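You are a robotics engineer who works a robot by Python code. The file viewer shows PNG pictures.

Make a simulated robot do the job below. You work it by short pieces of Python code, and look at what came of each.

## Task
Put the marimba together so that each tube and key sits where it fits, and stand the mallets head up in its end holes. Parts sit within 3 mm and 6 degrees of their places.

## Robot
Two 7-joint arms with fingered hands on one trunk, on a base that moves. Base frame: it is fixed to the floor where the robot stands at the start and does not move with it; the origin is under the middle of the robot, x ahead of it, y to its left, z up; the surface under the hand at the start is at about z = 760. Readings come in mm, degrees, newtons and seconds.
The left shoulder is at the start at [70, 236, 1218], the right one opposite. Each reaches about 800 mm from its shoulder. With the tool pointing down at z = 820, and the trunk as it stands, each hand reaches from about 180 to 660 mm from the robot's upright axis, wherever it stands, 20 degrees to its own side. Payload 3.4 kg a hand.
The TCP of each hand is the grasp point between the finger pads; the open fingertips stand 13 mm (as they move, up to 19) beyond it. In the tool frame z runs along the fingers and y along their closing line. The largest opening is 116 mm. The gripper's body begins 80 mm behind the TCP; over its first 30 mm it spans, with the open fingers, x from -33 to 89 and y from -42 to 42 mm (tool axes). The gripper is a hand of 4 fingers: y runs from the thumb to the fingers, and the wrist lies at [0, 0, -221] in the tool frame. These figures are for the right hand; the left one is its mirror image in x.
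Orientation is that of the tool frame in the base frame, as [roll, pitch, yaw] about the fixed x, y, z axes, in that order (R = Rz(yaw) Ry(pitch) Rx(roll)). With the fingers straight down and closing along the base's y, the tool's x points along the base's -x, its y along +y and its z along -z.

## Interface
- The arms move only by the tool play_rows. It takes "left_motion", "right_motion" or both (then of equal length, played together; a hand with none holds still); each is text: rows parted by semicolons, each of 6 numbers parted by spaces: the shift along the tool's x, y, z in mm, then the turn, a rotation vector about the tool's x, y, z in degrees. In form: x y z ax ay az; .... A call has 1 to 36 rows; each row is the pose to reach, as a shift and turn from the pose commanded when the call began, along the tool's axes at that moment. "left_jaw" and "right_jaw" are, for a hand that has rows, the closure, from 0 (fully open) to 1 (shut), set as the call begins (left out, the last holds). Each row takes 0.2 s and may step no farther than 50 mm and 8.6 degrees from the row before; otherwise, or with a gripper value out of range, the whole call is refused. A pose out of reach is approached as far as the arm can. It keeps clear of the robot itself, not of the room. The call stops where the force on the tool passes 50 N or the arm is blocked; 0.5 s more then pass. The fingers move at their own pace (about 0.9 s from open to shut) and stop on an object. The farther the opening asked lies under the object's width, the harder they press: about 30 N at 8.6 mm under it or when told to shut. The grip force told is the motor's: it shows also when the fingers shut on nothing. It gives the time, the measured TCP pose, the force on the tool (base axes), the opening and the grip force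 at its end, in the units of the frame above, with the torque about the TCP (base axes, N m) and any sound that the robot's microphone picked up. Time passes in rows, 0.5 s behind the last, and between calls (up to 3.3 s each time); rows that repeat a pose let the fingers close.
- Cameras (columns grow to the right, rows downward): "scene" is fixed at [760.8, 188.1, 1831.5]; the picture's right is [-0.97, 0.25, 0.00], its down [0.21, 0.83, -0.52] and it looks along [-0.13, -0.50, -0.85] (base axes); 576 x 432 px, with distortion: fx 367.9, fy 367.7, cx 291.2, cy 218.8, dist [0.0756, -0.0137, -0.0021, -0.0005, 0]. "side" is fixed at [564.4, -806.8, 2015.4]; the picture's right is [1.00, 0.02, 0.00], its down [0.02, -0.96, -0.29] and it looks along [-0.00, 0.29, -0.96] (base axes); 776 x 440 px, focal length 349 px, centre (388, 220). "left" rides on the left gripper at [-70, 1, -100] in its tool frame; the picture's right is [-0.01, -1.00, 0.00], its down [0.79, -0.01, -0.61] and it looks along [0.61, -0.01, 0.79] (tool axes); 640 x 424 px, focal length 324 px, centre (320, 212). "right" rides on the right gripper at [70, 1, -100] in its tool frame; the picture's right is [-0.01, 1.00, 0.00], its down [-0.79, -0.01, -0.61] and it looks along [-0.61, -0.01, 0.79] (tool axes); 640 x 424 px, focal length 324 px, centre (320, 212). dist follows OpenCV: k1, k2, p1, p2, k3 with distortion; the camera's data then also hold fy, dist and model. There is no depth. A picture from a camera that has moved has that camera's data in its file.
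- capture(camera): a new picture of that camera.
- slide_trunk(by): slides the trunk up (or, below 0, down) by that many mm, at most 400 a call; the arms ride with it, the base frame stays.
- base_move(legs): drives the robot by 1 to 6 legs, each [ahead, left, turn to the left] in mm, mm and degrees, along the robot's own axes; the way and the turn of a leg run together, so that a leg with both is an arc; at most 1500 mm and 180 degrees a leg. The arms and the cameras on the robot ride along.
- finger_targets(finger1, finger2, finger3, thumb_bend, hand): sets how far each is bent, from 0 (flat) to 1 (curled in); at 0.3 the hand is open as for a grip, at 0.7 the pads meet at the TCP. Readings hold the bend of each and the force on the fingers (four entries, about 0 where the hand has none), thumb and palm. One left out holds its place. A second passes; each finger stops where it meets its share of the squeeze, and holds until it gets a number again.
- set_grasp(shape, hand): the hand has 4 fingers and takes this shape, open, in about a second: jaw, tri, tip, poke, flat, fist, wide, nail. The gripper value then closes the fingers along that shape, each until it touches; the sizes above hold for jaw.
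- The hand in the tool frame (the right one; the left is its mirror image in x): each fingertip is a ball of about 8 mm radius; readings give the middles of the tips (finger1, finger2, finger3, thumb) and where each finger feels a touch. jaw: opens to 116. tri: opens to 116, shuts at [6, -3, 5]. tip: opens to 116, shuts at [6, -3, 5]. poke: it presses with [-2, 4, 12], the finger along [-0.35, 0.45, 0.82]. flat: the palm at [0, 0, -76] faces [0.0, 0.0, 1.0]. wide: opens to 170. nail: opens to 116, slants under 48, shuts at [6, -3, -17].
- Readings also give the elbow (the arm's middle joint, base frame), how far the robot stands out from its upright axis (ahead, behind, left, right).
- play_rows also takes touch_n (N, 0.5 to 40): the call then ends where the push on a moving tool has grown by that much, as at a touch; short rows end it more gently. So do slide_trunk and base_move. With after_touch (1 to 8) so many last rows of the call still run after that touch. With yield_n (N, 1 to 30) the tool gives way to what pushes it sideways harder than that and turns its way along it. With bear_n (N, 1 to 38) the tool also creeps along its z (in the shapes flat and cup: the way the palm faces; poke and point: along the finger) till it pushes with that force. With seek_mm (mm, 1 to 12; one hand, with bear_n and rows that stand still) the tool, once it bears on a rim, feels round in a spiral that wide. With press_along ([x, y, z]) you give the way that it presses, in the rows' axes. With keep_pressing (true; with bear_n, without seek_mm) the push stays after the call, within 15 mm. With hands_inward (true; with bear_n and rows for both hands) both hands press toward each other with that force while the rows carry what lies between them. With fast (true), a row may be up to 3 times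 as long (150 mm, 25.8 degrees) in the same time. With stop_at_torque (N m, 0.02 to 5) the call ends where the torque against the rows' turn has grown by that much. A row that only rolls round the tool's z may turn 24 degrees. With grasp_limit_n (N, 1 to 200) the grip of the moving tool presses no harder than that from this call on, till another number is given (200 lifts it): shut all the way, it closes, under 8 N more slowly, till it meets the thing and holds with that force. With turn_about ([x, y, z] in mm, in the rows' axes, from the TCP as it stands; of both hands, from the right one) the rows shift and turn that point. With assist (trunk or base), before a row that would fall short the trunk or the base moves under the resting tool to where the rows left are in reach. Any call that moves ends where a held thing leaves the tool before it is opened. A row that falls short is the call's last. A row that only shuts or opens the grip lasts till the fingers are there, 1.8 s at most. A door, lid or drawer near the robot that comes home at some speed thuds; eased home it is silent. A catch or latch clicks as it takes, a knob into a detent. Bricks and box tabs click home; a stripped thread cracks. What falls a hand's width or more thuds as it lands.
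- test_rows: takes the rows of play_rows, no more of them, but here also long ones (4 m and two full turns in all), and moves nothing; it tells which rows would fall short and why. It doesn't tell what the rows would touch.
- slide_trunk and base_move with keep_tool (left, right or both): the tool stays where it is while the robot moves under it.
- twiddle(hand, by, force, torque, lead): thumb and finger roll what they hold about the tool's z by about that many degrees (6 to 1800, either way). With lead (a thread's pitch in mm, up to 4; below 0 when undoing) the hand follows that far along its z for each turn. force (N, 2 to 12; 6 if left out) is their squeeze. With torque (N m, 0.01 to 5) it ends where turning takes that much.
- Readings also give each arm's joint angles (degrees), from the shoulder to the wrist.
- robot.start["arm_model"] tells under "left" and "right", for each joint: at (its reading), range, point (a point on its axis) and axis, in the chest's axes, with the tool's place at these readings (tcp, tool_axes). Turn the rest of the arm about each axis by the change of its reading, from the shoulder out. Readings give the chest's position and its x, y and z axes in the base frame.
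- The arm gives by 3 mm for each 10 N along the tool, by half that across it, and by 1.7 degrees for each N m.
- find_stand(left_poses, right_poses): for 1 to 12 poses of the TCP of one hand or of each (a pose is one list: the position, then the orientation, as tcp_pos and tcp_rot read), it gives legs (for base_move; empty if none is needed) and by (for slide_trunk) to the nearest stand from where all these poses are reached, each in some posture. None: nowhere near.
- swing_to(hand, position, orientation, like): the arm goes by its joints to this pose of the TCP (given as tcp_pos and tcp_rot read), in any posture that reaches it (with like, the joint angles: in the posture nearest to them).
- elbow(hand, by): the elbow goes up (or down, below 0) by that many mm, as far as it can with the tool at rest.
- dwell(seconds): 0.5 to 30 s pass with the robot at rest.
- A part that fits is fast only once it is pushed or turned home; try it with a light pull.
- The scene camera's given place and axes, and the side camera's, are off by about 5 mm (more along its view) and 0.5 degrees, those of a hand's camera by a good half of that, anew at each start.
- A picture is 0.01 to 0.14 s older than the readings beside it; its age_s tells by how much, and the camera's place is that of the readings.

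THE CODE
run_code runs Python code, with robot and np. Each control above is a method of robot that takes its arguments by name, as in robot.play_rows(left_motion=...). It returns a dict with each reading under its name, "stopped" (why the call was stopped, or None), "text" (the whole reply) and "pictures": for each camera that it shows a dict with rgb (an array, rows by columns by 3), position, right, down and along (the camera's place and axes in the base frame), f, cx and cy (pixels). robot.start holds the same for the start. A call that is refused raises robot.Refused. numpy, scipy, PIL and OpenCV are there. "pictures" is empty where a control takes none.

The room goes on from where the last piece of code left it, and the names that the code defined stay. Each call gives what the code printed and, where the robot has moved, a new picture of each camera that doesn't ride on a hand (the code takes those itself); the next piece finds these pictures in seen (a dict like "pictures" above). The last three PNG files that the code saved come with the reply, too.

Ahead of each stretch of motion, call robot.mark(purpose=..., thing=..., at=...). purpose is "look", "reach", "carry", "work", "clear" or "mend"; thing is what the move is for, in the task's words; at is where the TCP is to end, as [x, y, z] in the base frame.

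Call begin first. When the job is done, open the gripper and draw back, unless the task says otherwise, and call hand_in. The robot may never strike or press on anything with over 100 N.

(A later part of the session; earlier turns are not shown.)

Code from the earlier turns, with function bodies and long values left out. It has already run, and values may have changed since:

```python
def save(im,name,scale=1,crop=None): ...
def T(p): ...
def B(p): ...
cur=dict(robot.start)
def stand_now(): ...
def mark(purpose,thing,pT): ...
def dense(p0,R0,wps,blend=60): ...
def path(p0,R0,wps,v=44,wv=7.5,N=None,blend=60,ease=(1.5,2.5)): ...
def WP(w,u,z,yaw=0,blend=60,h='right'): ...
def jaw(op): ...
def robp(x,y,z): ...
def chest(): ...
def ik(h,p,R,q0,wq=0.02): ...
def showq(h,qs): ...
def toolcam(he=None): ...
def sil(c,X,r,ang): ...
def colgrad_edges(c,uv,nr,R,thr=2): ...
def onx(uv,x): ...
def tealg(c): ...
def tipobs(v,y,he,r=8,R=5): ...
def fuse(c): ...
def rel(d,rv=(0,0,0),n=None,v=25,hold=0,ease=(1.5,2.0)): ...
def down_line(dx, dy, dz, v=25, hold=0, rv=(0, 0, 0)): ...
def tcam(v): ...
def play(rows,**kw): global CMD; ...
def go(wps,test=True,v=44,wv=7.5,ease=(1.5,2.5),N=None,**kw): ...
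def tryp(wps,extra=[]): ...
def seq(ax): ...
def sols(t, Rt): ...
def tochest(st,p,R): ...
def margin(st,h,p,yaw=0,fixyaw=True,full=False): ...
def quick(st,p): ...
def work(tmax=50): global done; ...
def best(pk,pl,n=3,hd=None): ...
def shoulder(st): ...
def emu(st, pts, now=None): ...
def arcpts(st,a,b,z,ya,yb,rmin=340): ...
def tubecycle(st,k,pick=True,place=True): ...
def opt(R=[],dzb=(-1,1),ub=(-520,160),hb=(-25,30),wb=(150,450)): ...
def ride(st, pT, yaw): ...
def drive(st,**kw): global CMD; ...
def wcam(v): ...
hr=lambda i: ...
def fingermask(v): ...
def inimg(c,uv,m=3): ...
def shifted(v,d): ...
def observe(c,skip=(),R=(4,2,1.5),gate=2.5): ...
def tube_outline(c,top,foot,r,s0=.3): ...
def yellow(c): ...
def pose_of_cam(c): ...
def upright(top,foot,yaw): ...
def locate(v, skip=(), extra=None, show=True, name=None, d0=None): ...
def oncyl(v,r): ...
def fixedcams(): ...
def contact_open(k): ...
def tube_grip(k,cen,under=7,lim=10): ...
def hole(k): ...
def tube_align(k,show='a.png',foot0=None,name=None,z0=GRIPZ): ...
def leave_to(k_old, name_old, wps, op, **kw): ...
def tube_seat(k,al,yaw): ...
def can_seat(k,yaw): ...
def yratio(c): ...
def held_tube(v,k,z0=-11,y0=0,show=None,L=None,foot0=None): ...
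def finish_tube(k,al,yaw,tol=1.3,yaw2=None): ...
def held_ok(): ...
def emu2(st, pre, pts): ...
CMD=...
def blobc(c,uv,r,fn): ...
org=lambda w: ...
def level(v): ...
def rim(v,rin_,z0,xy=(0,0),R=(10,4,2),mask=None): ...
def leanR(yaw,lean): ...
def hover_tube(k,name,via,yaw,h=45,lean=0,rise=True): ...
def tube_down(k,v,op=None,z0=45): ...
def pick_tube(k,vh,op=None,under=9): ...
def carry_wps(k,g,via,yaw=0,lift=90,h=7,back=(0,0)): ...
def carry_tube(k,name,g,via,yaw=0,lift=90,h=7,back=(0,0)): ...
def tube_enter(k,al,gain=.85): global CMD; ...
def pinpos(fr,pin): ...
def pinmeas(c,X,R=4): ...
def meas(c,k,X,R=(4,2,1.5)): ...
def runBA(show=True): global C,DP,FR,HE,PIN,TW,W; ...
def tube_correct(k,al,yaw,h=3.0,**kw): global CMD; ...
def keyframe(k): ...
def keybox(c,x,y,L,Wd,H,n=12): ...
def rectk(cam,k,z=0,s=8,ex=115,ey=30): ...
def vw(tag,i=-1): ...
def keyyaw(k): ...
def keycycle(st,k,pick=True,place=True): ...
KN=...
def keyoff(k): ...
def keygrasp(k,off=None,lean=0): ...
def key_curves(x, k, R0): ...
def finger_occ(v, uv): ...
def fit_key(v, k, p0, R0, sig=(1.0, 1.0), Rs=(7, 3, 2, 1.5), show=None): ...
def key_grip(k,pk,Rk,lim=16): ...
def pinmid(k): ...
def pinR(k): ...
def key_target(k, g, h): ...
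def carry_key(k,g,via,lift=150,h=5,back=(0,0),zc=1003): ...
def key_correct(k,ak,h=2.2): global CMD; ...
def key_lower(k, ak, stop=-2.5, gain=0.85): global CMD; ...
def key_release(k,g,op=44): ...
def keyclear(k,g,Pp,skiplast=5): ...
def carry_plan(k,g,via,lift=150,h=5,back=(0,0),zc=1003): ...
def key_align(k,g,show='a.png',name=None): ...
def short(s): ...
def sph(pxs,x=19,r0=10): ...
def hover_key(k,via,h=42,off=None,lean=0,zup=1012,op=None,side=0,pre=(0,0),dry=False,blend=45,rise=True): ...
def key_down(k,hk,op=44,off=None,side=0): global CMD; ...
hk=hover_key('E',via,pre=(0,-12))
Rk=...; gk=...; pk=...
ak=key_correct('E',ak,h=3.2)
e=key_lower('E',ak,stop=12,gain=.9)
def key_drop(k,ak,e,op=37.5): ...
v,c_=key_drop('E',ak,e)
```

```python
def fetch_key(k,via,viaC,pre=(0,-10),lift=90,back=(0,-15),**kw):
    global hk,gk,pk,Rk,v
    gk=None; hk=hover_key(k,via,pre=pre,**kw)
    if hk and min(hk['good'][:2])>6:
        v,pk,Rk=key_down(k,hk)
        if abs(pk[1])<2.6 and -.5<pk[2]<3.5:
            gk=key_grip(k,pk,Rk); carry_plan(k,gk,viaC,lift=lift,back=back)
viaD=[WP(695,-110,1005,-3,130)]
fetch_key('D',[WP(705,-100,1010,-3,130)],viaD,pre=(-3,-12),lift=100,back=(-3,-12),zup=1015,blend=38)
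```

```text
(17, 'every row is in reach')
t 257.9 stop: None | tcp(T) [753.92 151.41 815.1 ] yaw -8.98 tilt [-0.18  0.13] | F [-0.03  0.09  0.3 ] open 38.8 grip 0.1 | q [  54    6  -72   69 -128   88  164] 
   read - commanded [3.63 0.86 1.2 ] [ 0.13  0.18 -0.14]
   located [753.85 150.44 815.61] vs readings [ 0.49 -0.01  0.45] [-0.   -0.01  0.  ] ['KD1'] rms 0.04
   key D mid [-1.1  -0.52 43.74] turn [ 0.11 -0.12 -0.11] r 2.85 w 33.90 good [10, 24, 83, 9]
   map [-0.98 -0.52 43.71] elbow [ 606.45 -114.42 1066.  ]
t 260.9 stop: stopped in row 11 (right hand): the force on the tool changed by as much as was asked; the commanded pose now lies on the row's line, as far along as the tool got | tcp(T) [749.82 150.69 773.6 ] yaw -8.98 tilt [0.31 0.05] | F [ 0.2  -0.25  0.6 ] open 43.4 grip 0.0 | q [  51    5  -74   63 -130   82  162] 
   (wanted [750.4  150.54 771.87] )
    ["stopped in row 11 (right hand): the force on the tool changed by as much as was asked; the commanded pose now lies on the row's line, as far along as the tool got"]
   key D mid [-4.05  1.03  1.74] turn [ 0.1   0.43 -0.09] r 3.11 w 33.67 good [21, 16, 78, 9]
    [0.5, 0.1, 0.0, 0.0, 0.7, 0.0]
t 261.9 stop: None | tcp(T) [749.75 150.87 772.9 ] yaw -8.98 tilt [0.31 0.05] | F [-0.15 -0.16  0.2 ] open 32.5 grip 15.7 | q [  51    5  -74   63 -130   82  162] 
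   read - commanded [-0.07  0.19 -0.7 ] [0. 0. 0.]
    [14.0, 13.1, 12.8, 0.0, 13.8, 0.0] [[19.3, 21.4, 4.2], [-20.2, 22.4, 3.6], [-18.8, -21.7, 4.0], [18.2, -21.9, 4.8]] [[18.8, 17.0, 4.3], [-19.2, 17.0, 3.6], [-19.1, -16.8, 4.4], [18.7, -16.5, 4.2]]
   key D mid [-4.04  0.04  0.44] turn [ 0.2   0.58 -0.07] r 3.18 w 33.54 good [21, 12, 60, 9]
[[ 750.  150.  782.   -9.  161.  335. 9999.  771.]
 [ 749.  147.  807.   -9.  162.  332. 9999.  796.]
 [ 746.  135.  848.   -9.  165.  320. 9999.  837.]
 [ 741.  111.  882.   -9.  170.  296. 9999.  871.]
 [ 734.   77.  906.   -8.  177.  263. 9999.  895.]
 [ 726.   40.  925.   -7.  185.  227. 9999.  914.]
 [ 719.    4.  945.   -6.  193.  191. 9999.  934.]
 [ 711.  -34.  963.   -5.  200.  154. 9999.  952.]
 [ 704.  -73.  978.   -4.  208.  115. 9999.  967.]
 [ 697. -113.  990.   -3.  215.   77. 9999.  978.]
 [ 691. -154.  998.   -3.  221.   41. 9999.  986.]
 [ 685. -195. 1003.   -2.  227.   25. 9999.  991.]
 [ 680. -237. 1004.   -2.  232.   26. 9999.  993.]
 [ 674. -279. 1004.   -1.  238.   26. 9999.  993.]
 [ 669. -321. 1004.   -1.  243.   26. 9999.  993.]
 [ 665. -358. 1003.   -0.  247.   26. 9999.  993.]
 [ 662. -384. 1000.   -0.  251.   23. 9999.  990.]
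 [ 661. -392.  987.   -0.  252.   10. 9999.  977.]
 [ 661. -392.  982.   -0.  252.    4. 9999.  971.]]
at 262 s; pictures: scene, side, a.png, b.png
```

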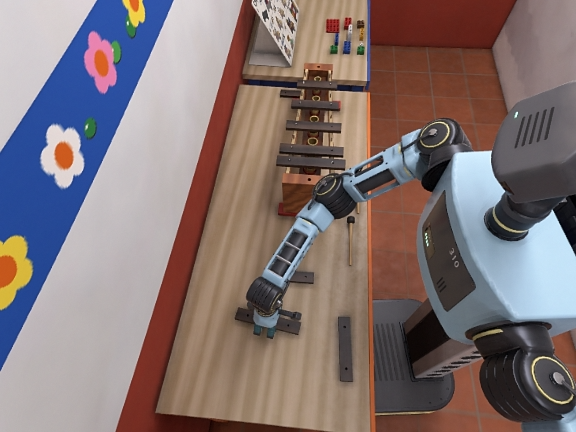

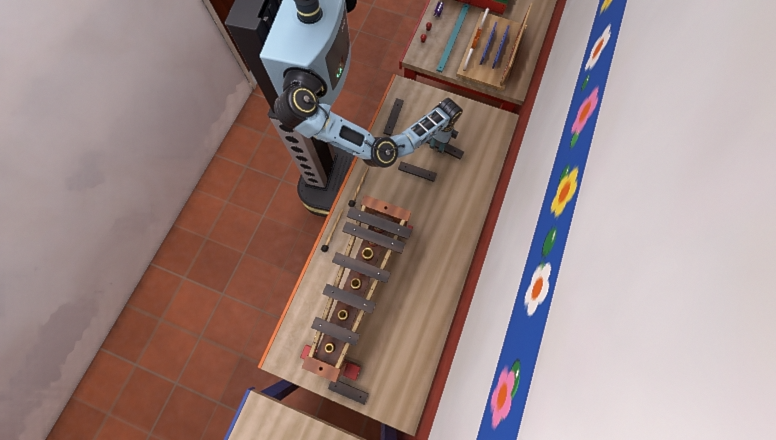

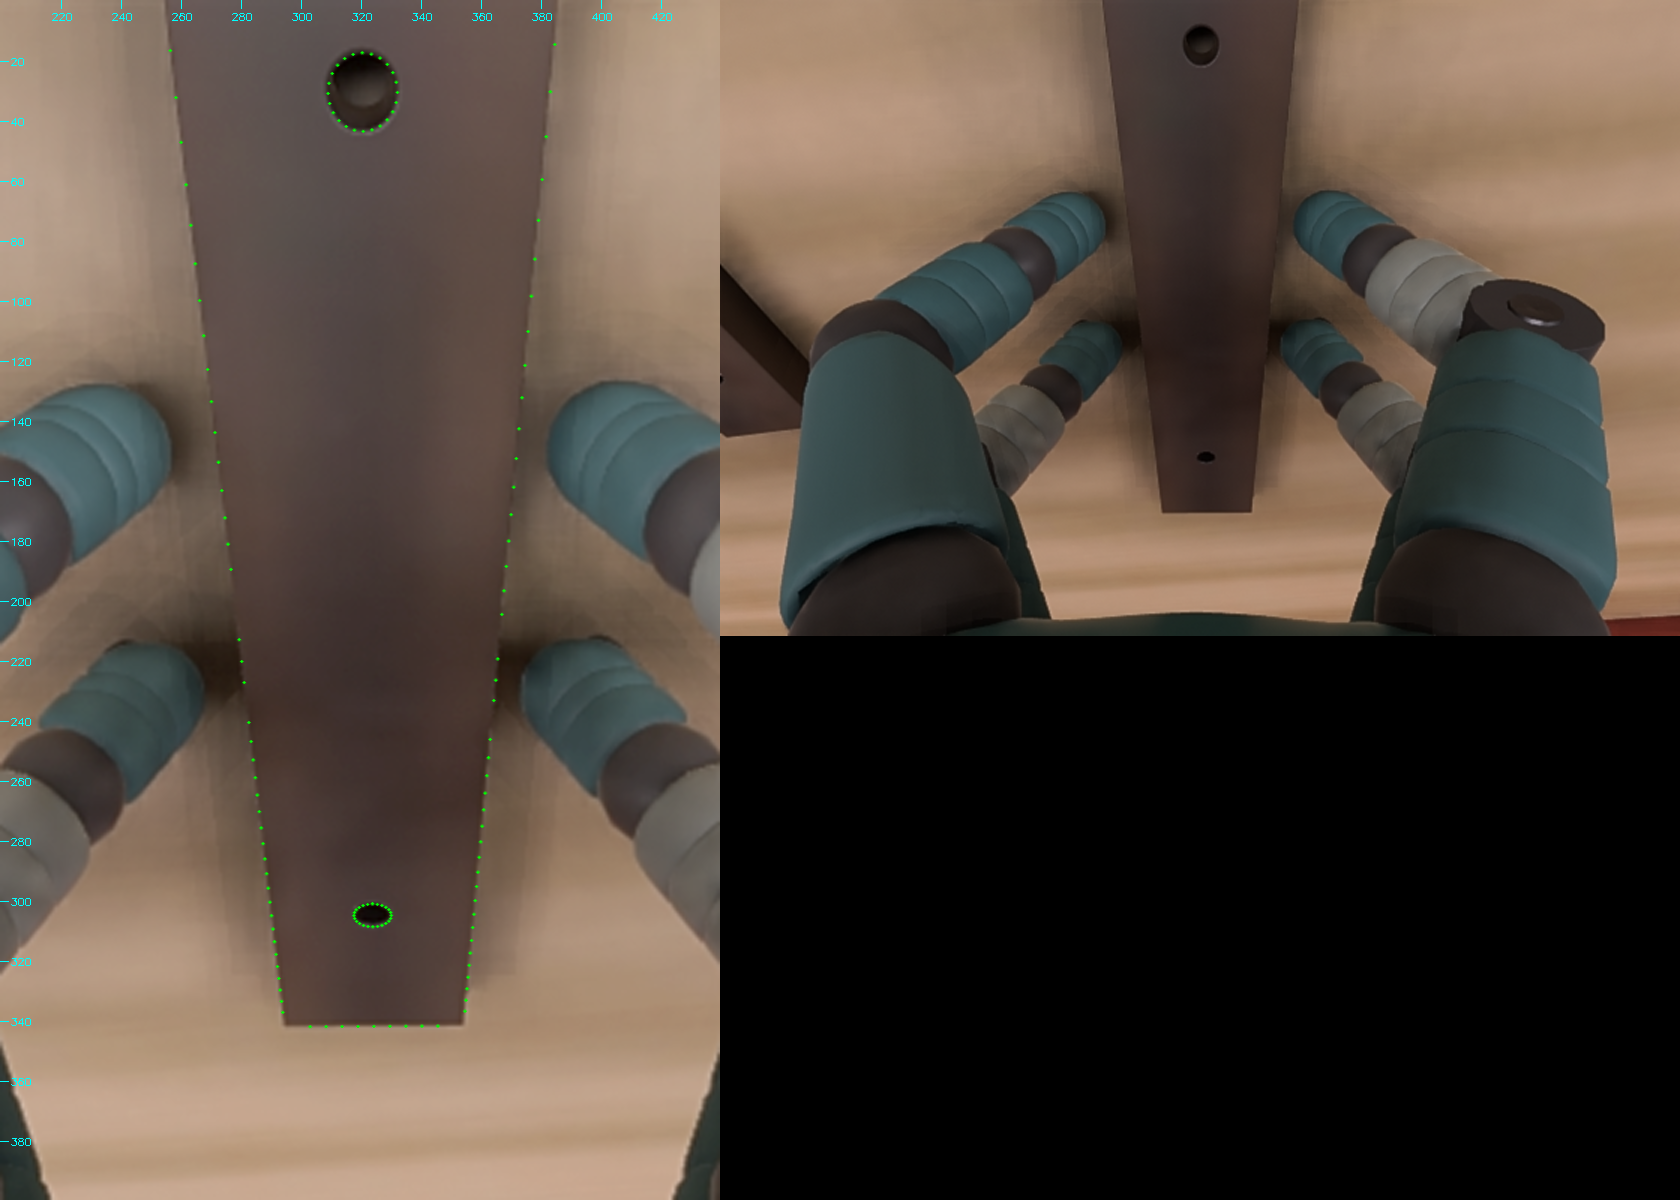

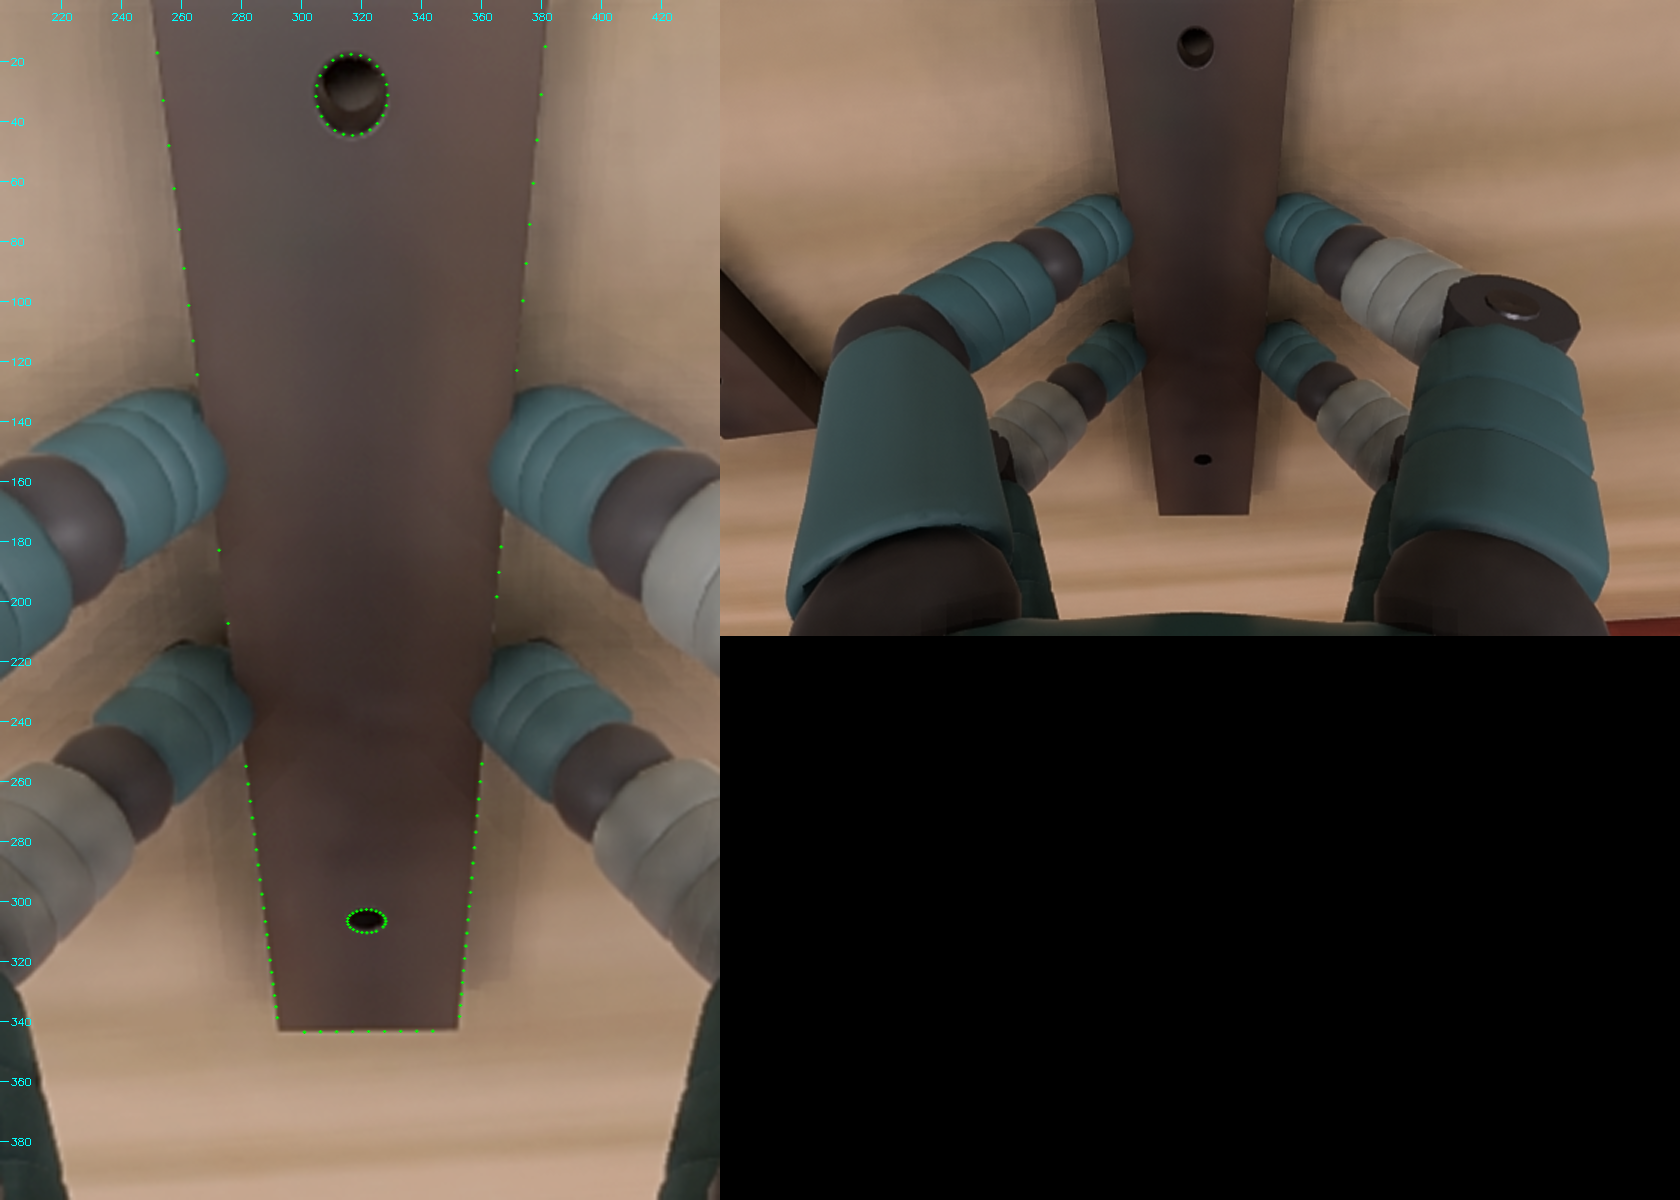

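```python
def carry_key(k,g,via,lift=150,h=5.5,back=(0,0),zc=1003,bias=(0,0,0)):
    p=T(CMD[0]); pt,Rt=key_target(k,g,h); pt=pt+B(list(bias)); q=T(pt)
    wps=[(B([p[0]+back[0],p[1]+back[1],p[2]+lift]),CMD[1],70)]+via+[(B([q[0],q[1],zc]),Rt,22),(pt,Rt)]
    t=tryp(wps,[(pt-[0,0,h+16],Rt),(pt+[0,0,25],Rt)]); print('   ',t)
    if 'every row' not in t[1]: return None
    mark('carry',KN[k],[q[0],q[1],966])
    r=go(wps,ease=(2.5,5))
    return None if r is None else key_align(k,g)
ak=carry_key('D',gk,viaD,lift=100,back=(-3,-12),bias=(3.5,0,0))
```

```text
(20, 'every row is in reach')
t 267.1 stop: None | tcp(T) [ 664.01 -391.55  984.7 ] yaw -0.28 tilt [0.6 0.1] | F [-1.09  0.67 -1.3 ] open 32.1 grip 16.1 | q [ 42 113 -57 110 -78  72  99] 
   read - commanded [-0.25  0.48  2.52] [-0.1  -0.02 -0.22]
   key D mid [-4.05  0.07  0.14] turn [0.22 1.04 0.13] r 3.23 w 33.22 good [23, 11, 61, 9]
   holes moved by px [ 0.89  0.57 -0.38 -0.29]
   located [ 664.1  -391.91  984.22] vs readings [-0.57 -0.11 -0.01] [0.   0.   0.01] ['PN4', 'PF6'] rms 0.01
   hole - pin tip: near [3.3  0.32 7.82] far [ 3.3  -0.09  7.43] fingers [13.4, 12.6, 12.4, 0.0, 13.5, 0.0]
at 267 s; pictures: scene, side, a.png
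```

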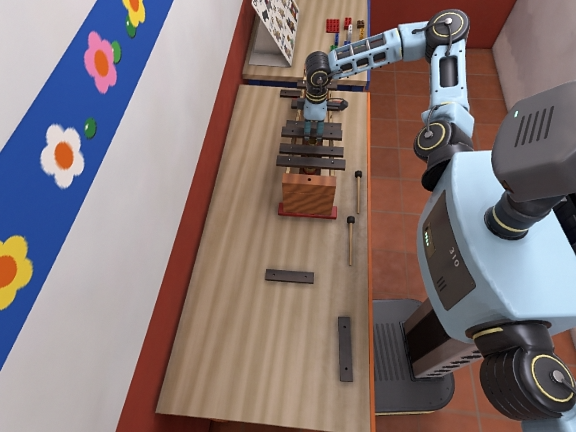

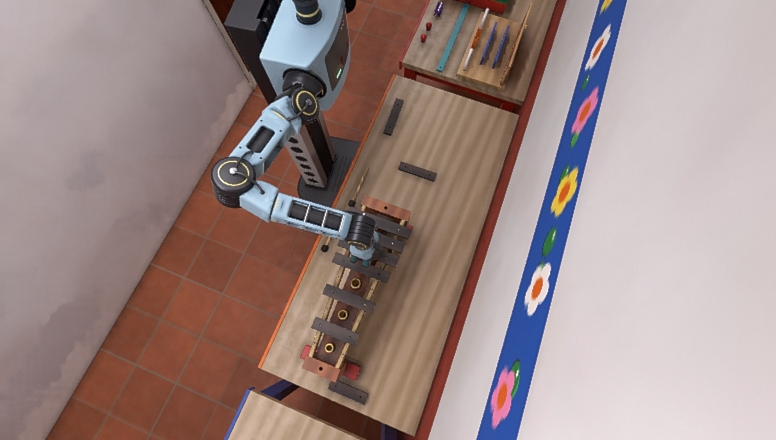

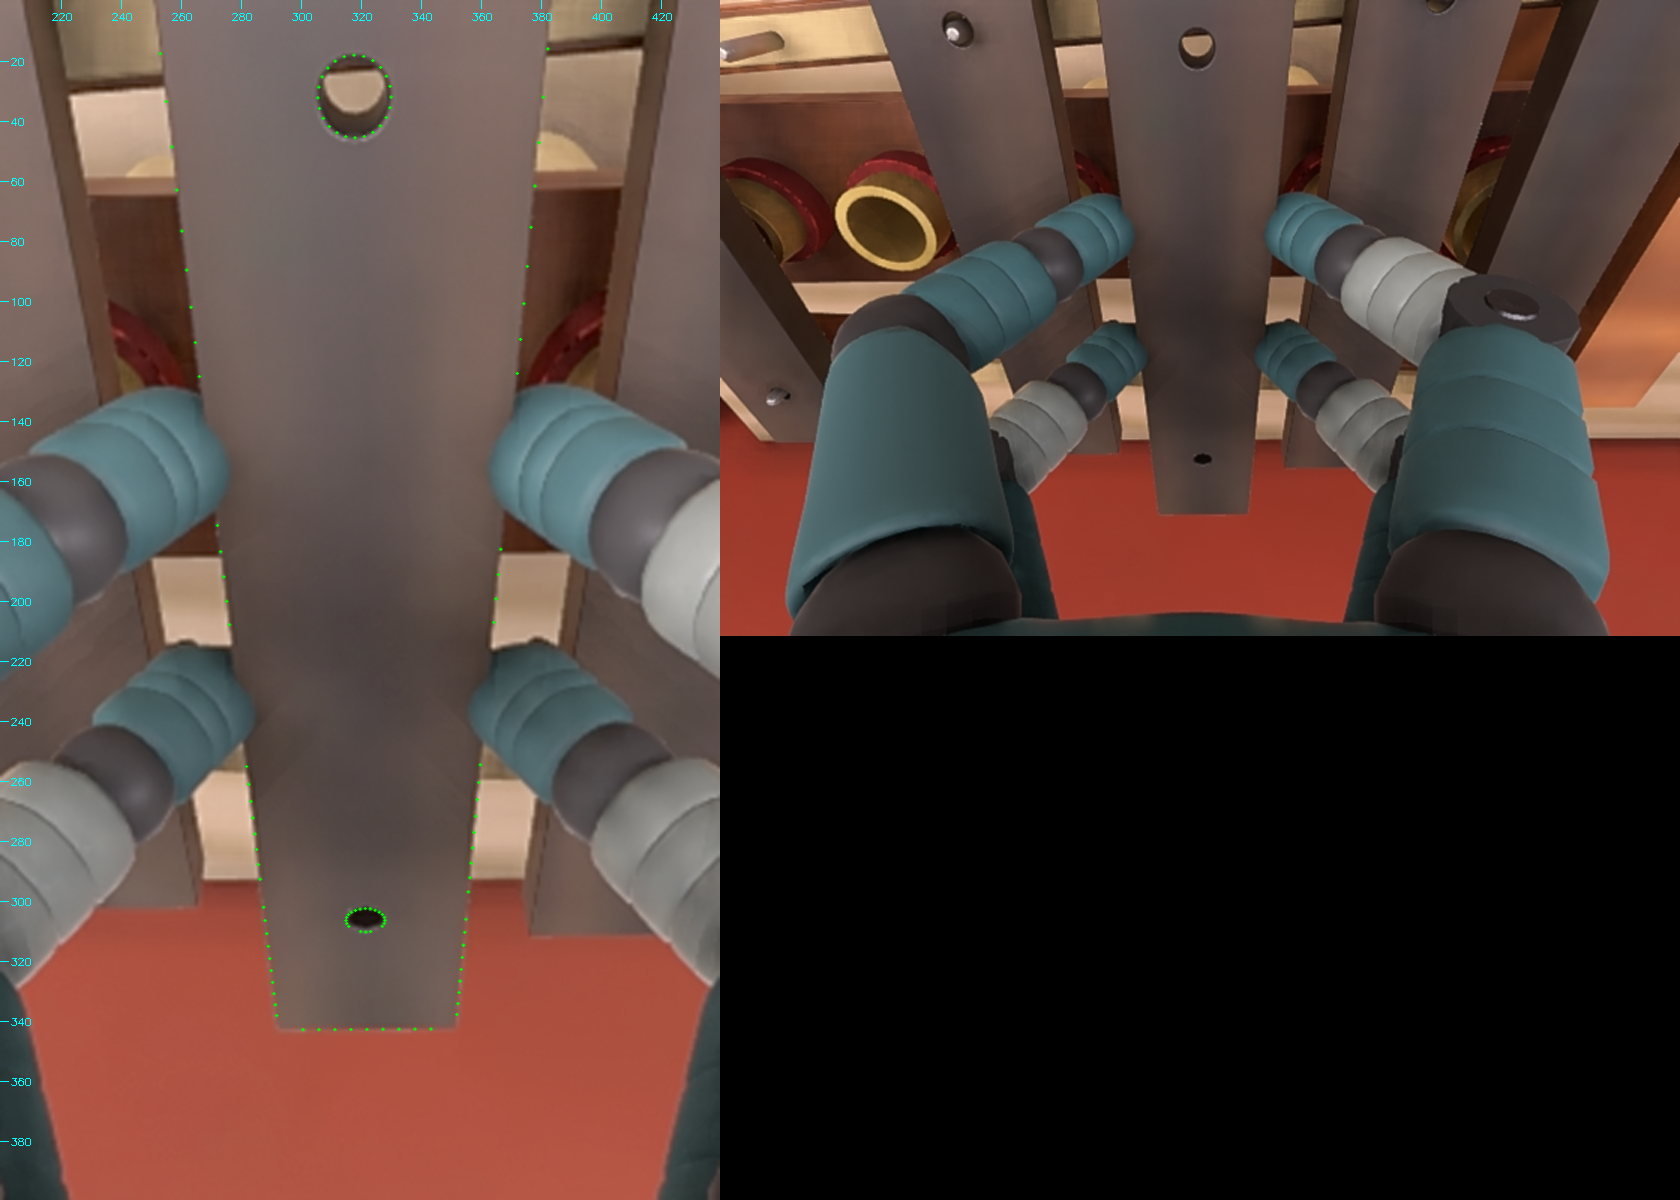

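```python
ak=key_correct('D',ak,h=3.0)
```

```text
t 267.8 stop: None | tcp(T) [ 661.74 -391.73  981.6 ] yaw 0.22 tilt [0.6 0.1] | F [ 0.11  0.57 -1.  ] open 32.1 grip 16.1 | q [ 42 113 -58 110 -78  71  98] 
   read - commanded [0.97 0.32 2.02] [-0.11  0.12  0.22]
   key D mid [-4.04  0.07  0.11] turn [0.16 1.06 0.14] r 3.22 w 33.24 good [24, 11, 59, 9]
   holes moved by px [ 0.9   0.56 -0.39 -0.29]
   located [ 661.45 -392.13  980.77] vs readings [-0.64 -0.07 -0.23] [-0.05 -0.04 -0.01] ['PN2', 'PN4', 'PF6'] rms 0.03
   hole - pin tip: near [ 0.66 -0.35  4.31] far [0.66 0.2  4.08] fingers [13.4, 12.6, 12.4, 0.0, 13.6, 0.0]
at 268 s; pictures: scene, side, a.png
```

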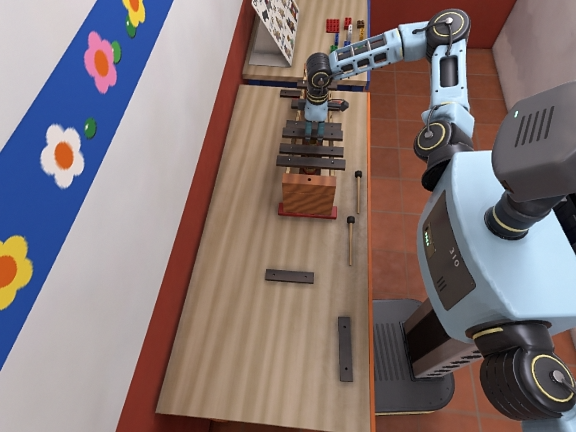

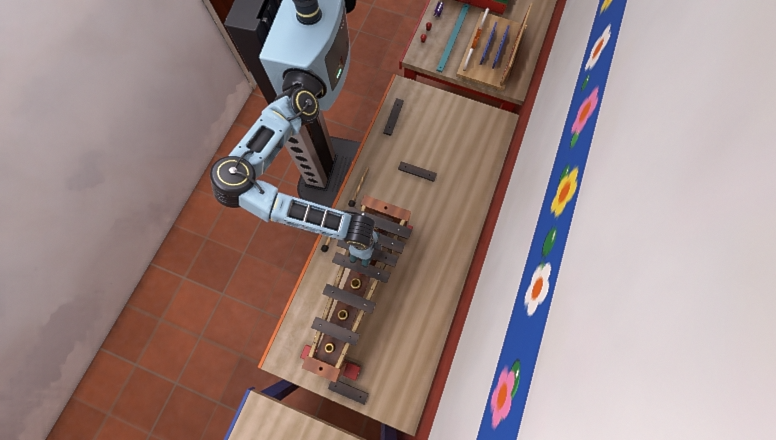

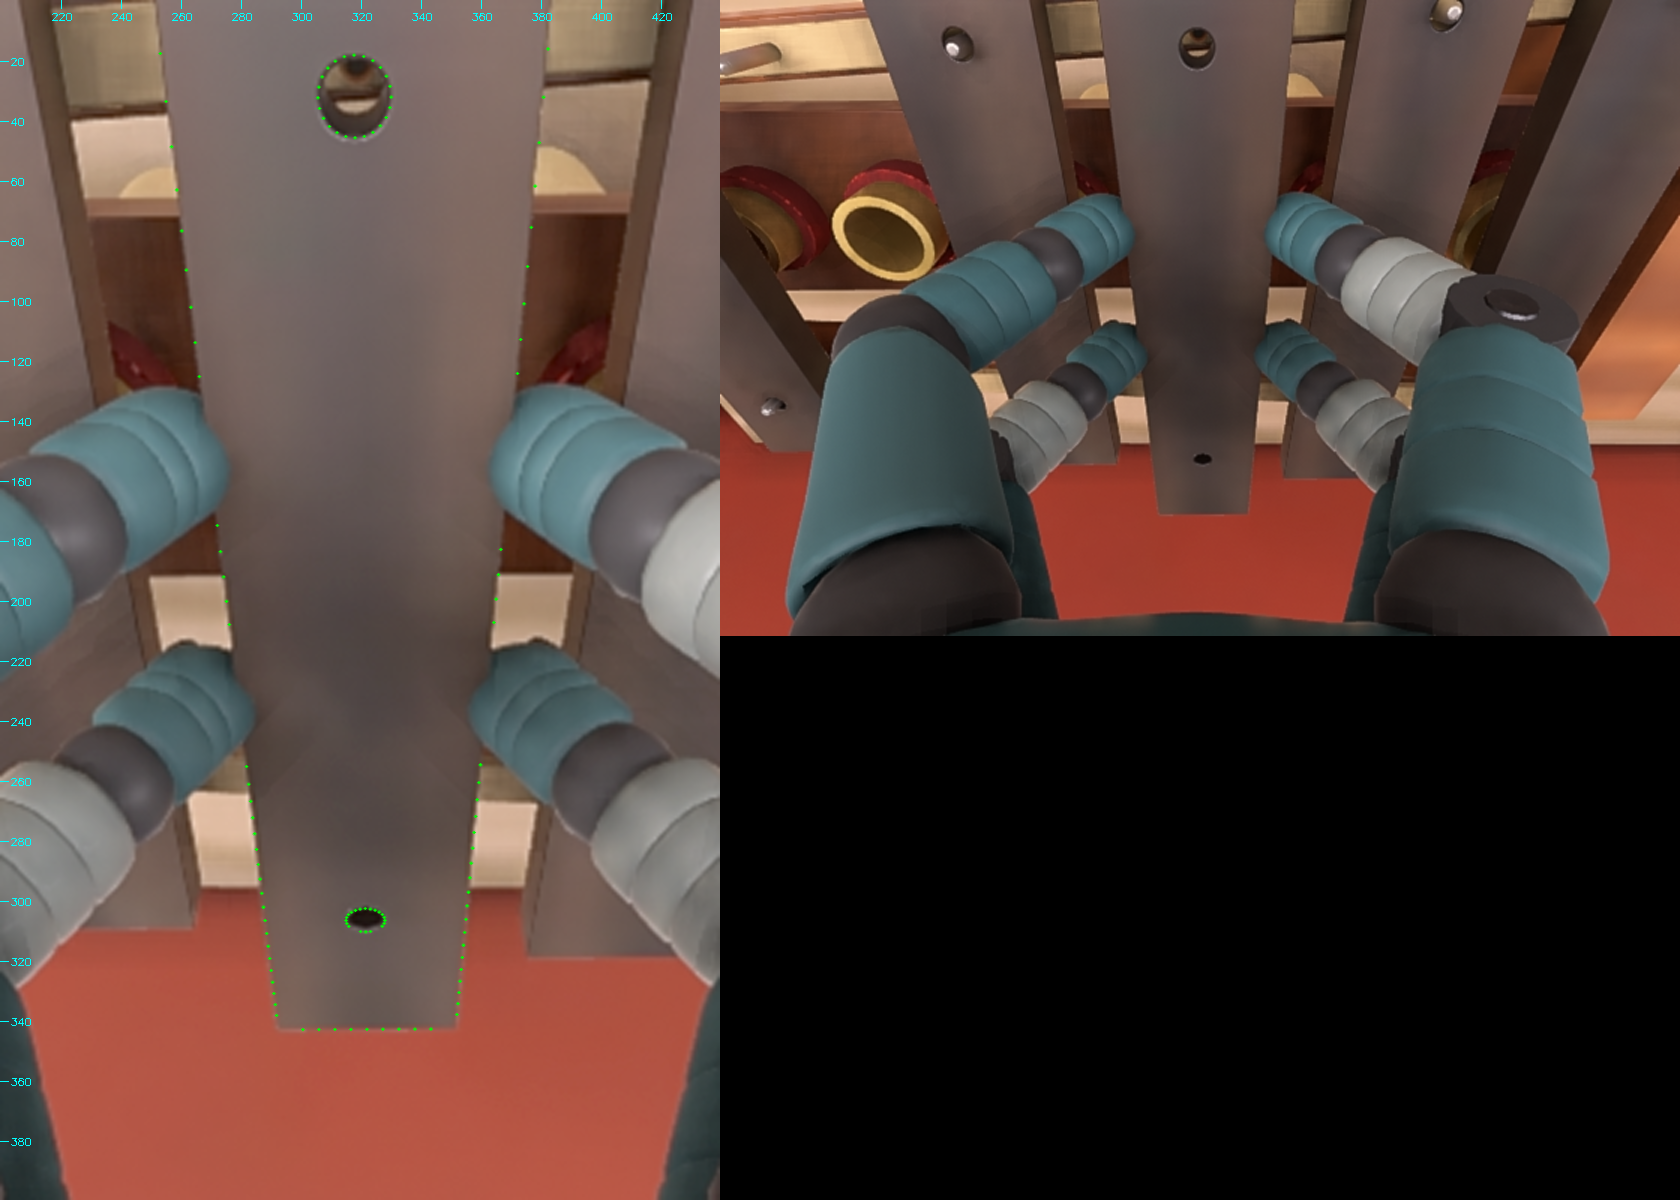

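```python
e=key_lower('D',ak,stop=12.3,gain=.85); print(cur['right_finger forces'])
```

```text
t 269.2 stop: None | tcp(T) [ 661.44 -392.68  969.  ] yaw -0.18 tilt [0.9 0.3] | F [ 0.37  0.45 -0.6 ] open 32.1 grip 15.8 | q [ 41 112 -59 110 -79  69  99] 
   read - commanded [ 0.57 -0.63 -0.88] [ 0.12 -0.2  -0.22]
   key D mid [-4.32  0.09  1.33] turn [0.33 0.55 0.11] r 3.27 w 33.75 good [24, 8, 50, 9]
   located [ 661.3  -392.29  968.45] vs readings [-0.18  0.19 -0.06] [-0.08 -0.06  0.13] ['PN2', 'PN4', 'PF6'] rms 0.06
   hole - pin tip [ 0.87 -0.12 -9.37] [ 0.87 -0.33 -8.82] moment [-0.01, 0.01, 0.0]
[13.4, 12.6, 12.4, 0.0, 13.6, 0.0]
at 269 s; pictures: scene, side, a.png
```

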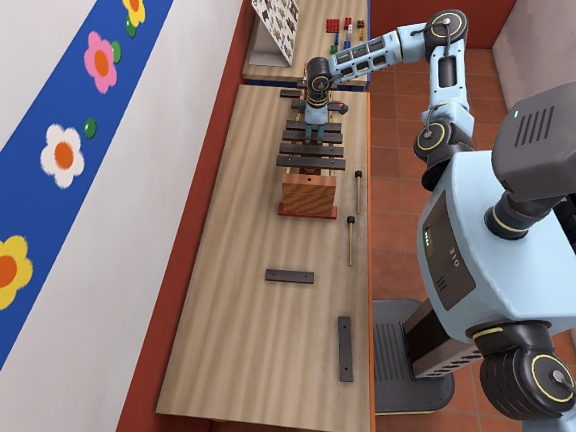

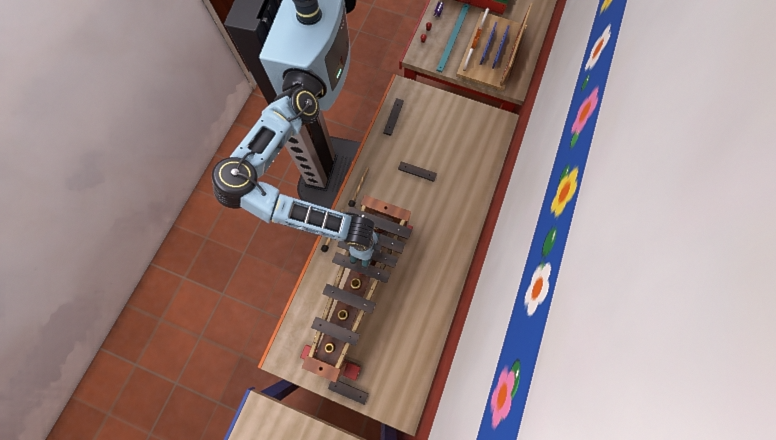

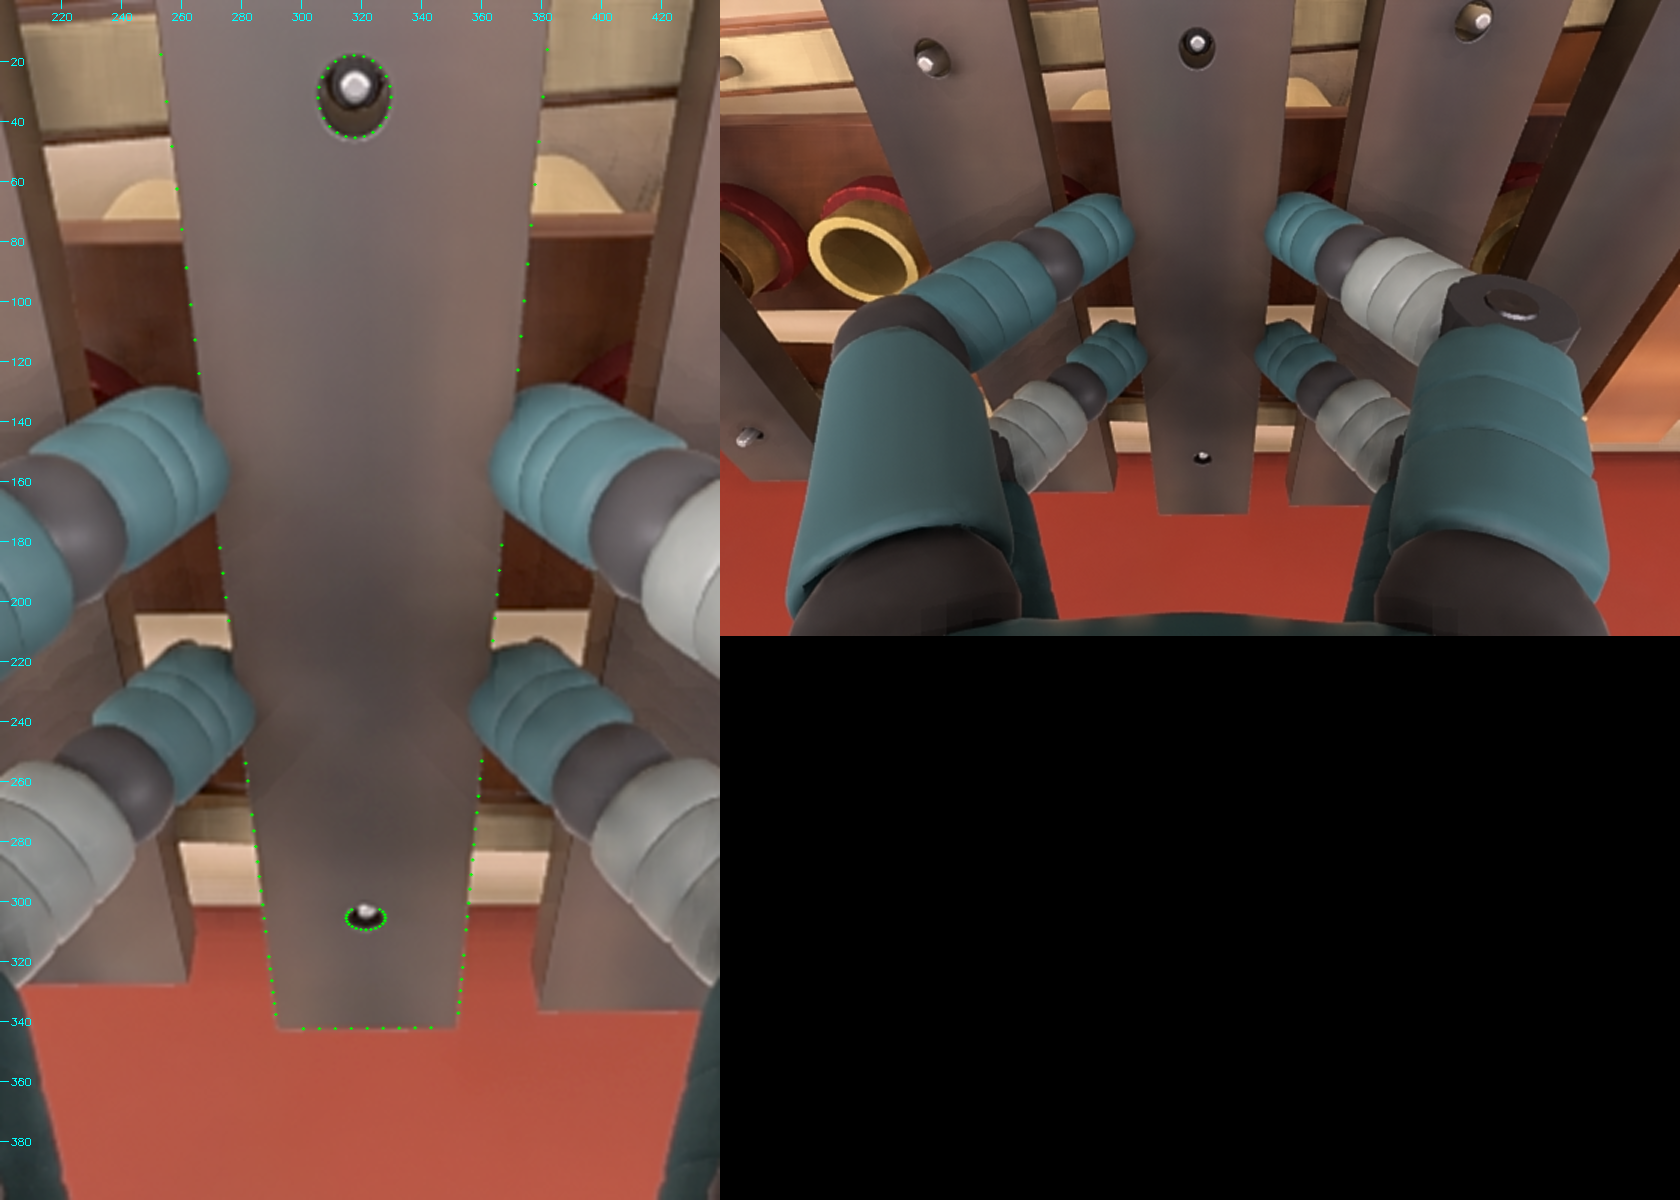

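```python
v,c_=key_drop('D',ak,e,op=37)
viaF=[WP(700,-150,1010,30,120),WP(620,90,930,75,100)]
hover_key('F',viaF,pre=(8,-10),zup=1015,blend=38,dry=True)
```

```text
t 269.8 stop: None | tcp(T) [ 661.19 -392.56  969.  ] yaw -0.18 tilt [0.9 0.3] | F [-0.28 -0.42 -0.7 ] open 35.8 grip 0.1 | q [ 41 113 -59 110 -79  69  99] 
   read - commanded [-0.11 -0.27  0.55] [ 0.09 -0.09 -0.2 ]
   key D mid [-3.94  0.06  6.82] turn [0.12 0.86 0.22] r 3.29 w 33.72 good [24, 13, 60, 9]
   located [ 661.06 -392.27  968.57] vs readings [-0.13  0.1  -0.05] [-0.05 -0.03  0.12] ['PN2', 'PN4', 'PF6'] rms 0.03
   released: hole - pin tip [  0.27   0.05 -14.41] [  0.27  -0.4  -14.53] [0.4, 0.3, 0.3, 0.0, 0.4, 0.0]
[[19.4, 23.0, 5.5], [-19.8, 24.2, 4.7], [-18.5, -24.7, 4.6], [18.7, -24.5, 4.7]]
    (21, 'every row is in reach')
[[ 661. -392.  983.    0.]
 [ 665. -370. 1012.    1.]
 [ 671. -332. 1014.    8.]
 [ 678. -289. 1013.   13.]
 [ 684. -246. 1012.   18.]
 [ 687. -203. 1008.   23.]
 [ 687. -160. 1003.   29.]
 [ 682. -119.  995.   36.]
 [ 675.  -80.  985.   43.]
 [ 664.  -41.  974.   51.]
 [ 650.   -1.  960.   58.]
 [ 637.   35.  948.   65.]
 [ 624.   66.  937.   73.]
 [ 607.  100.  924.   78.]
 [ 585.  135.  910.   83.]
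 [ 560.  167.  895.   88.]
 [ 541.  191.  867.   93.]
 [ 534.  200.  838.   93.]
 [ 532.  203.  820.   93.]
 [ 532.  203.  814.   93.]]
at 270 s; pictures: scene, side, a.png
```

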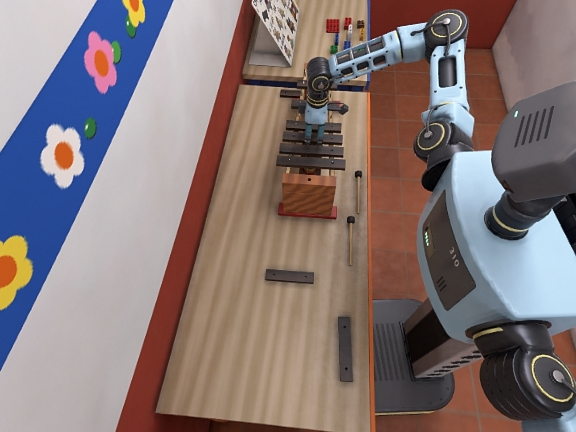

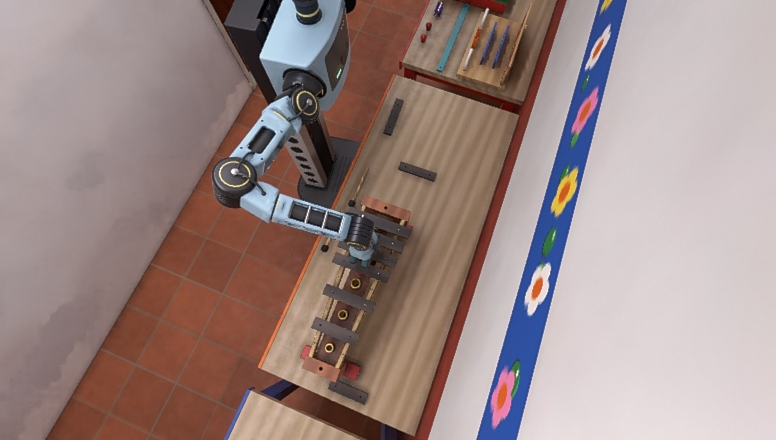

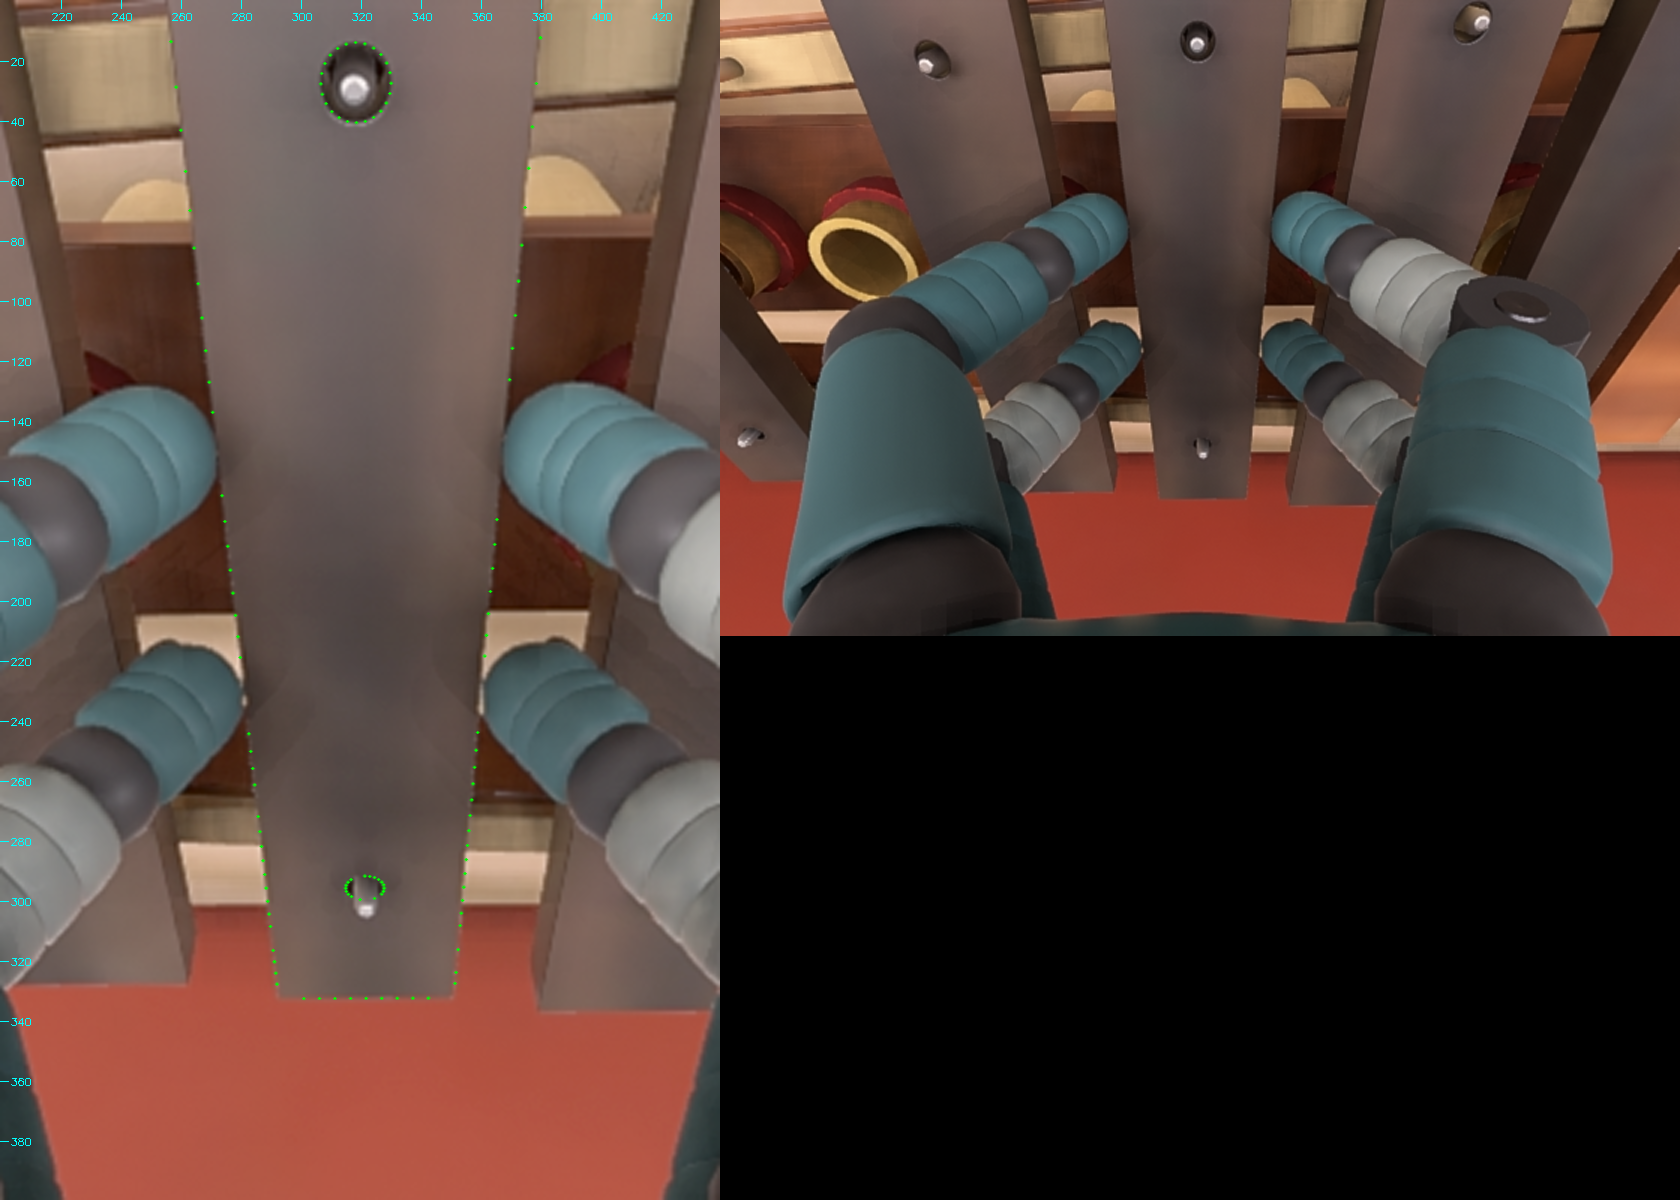

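```python
r=robot.capture(camera='right'); print({k:r[k] for k in r if k in('t','right_finger forces','right_fingertips','right_grip_width','right_touch')}); print(list(r))
save(r['pictures']['right']['rgb'],'a.png',3,crop=(180,100,460,300))
```

```text
{}
['stopped', 'text', 'taken', 'pictures']
at 270 s; pictures: a.png
```

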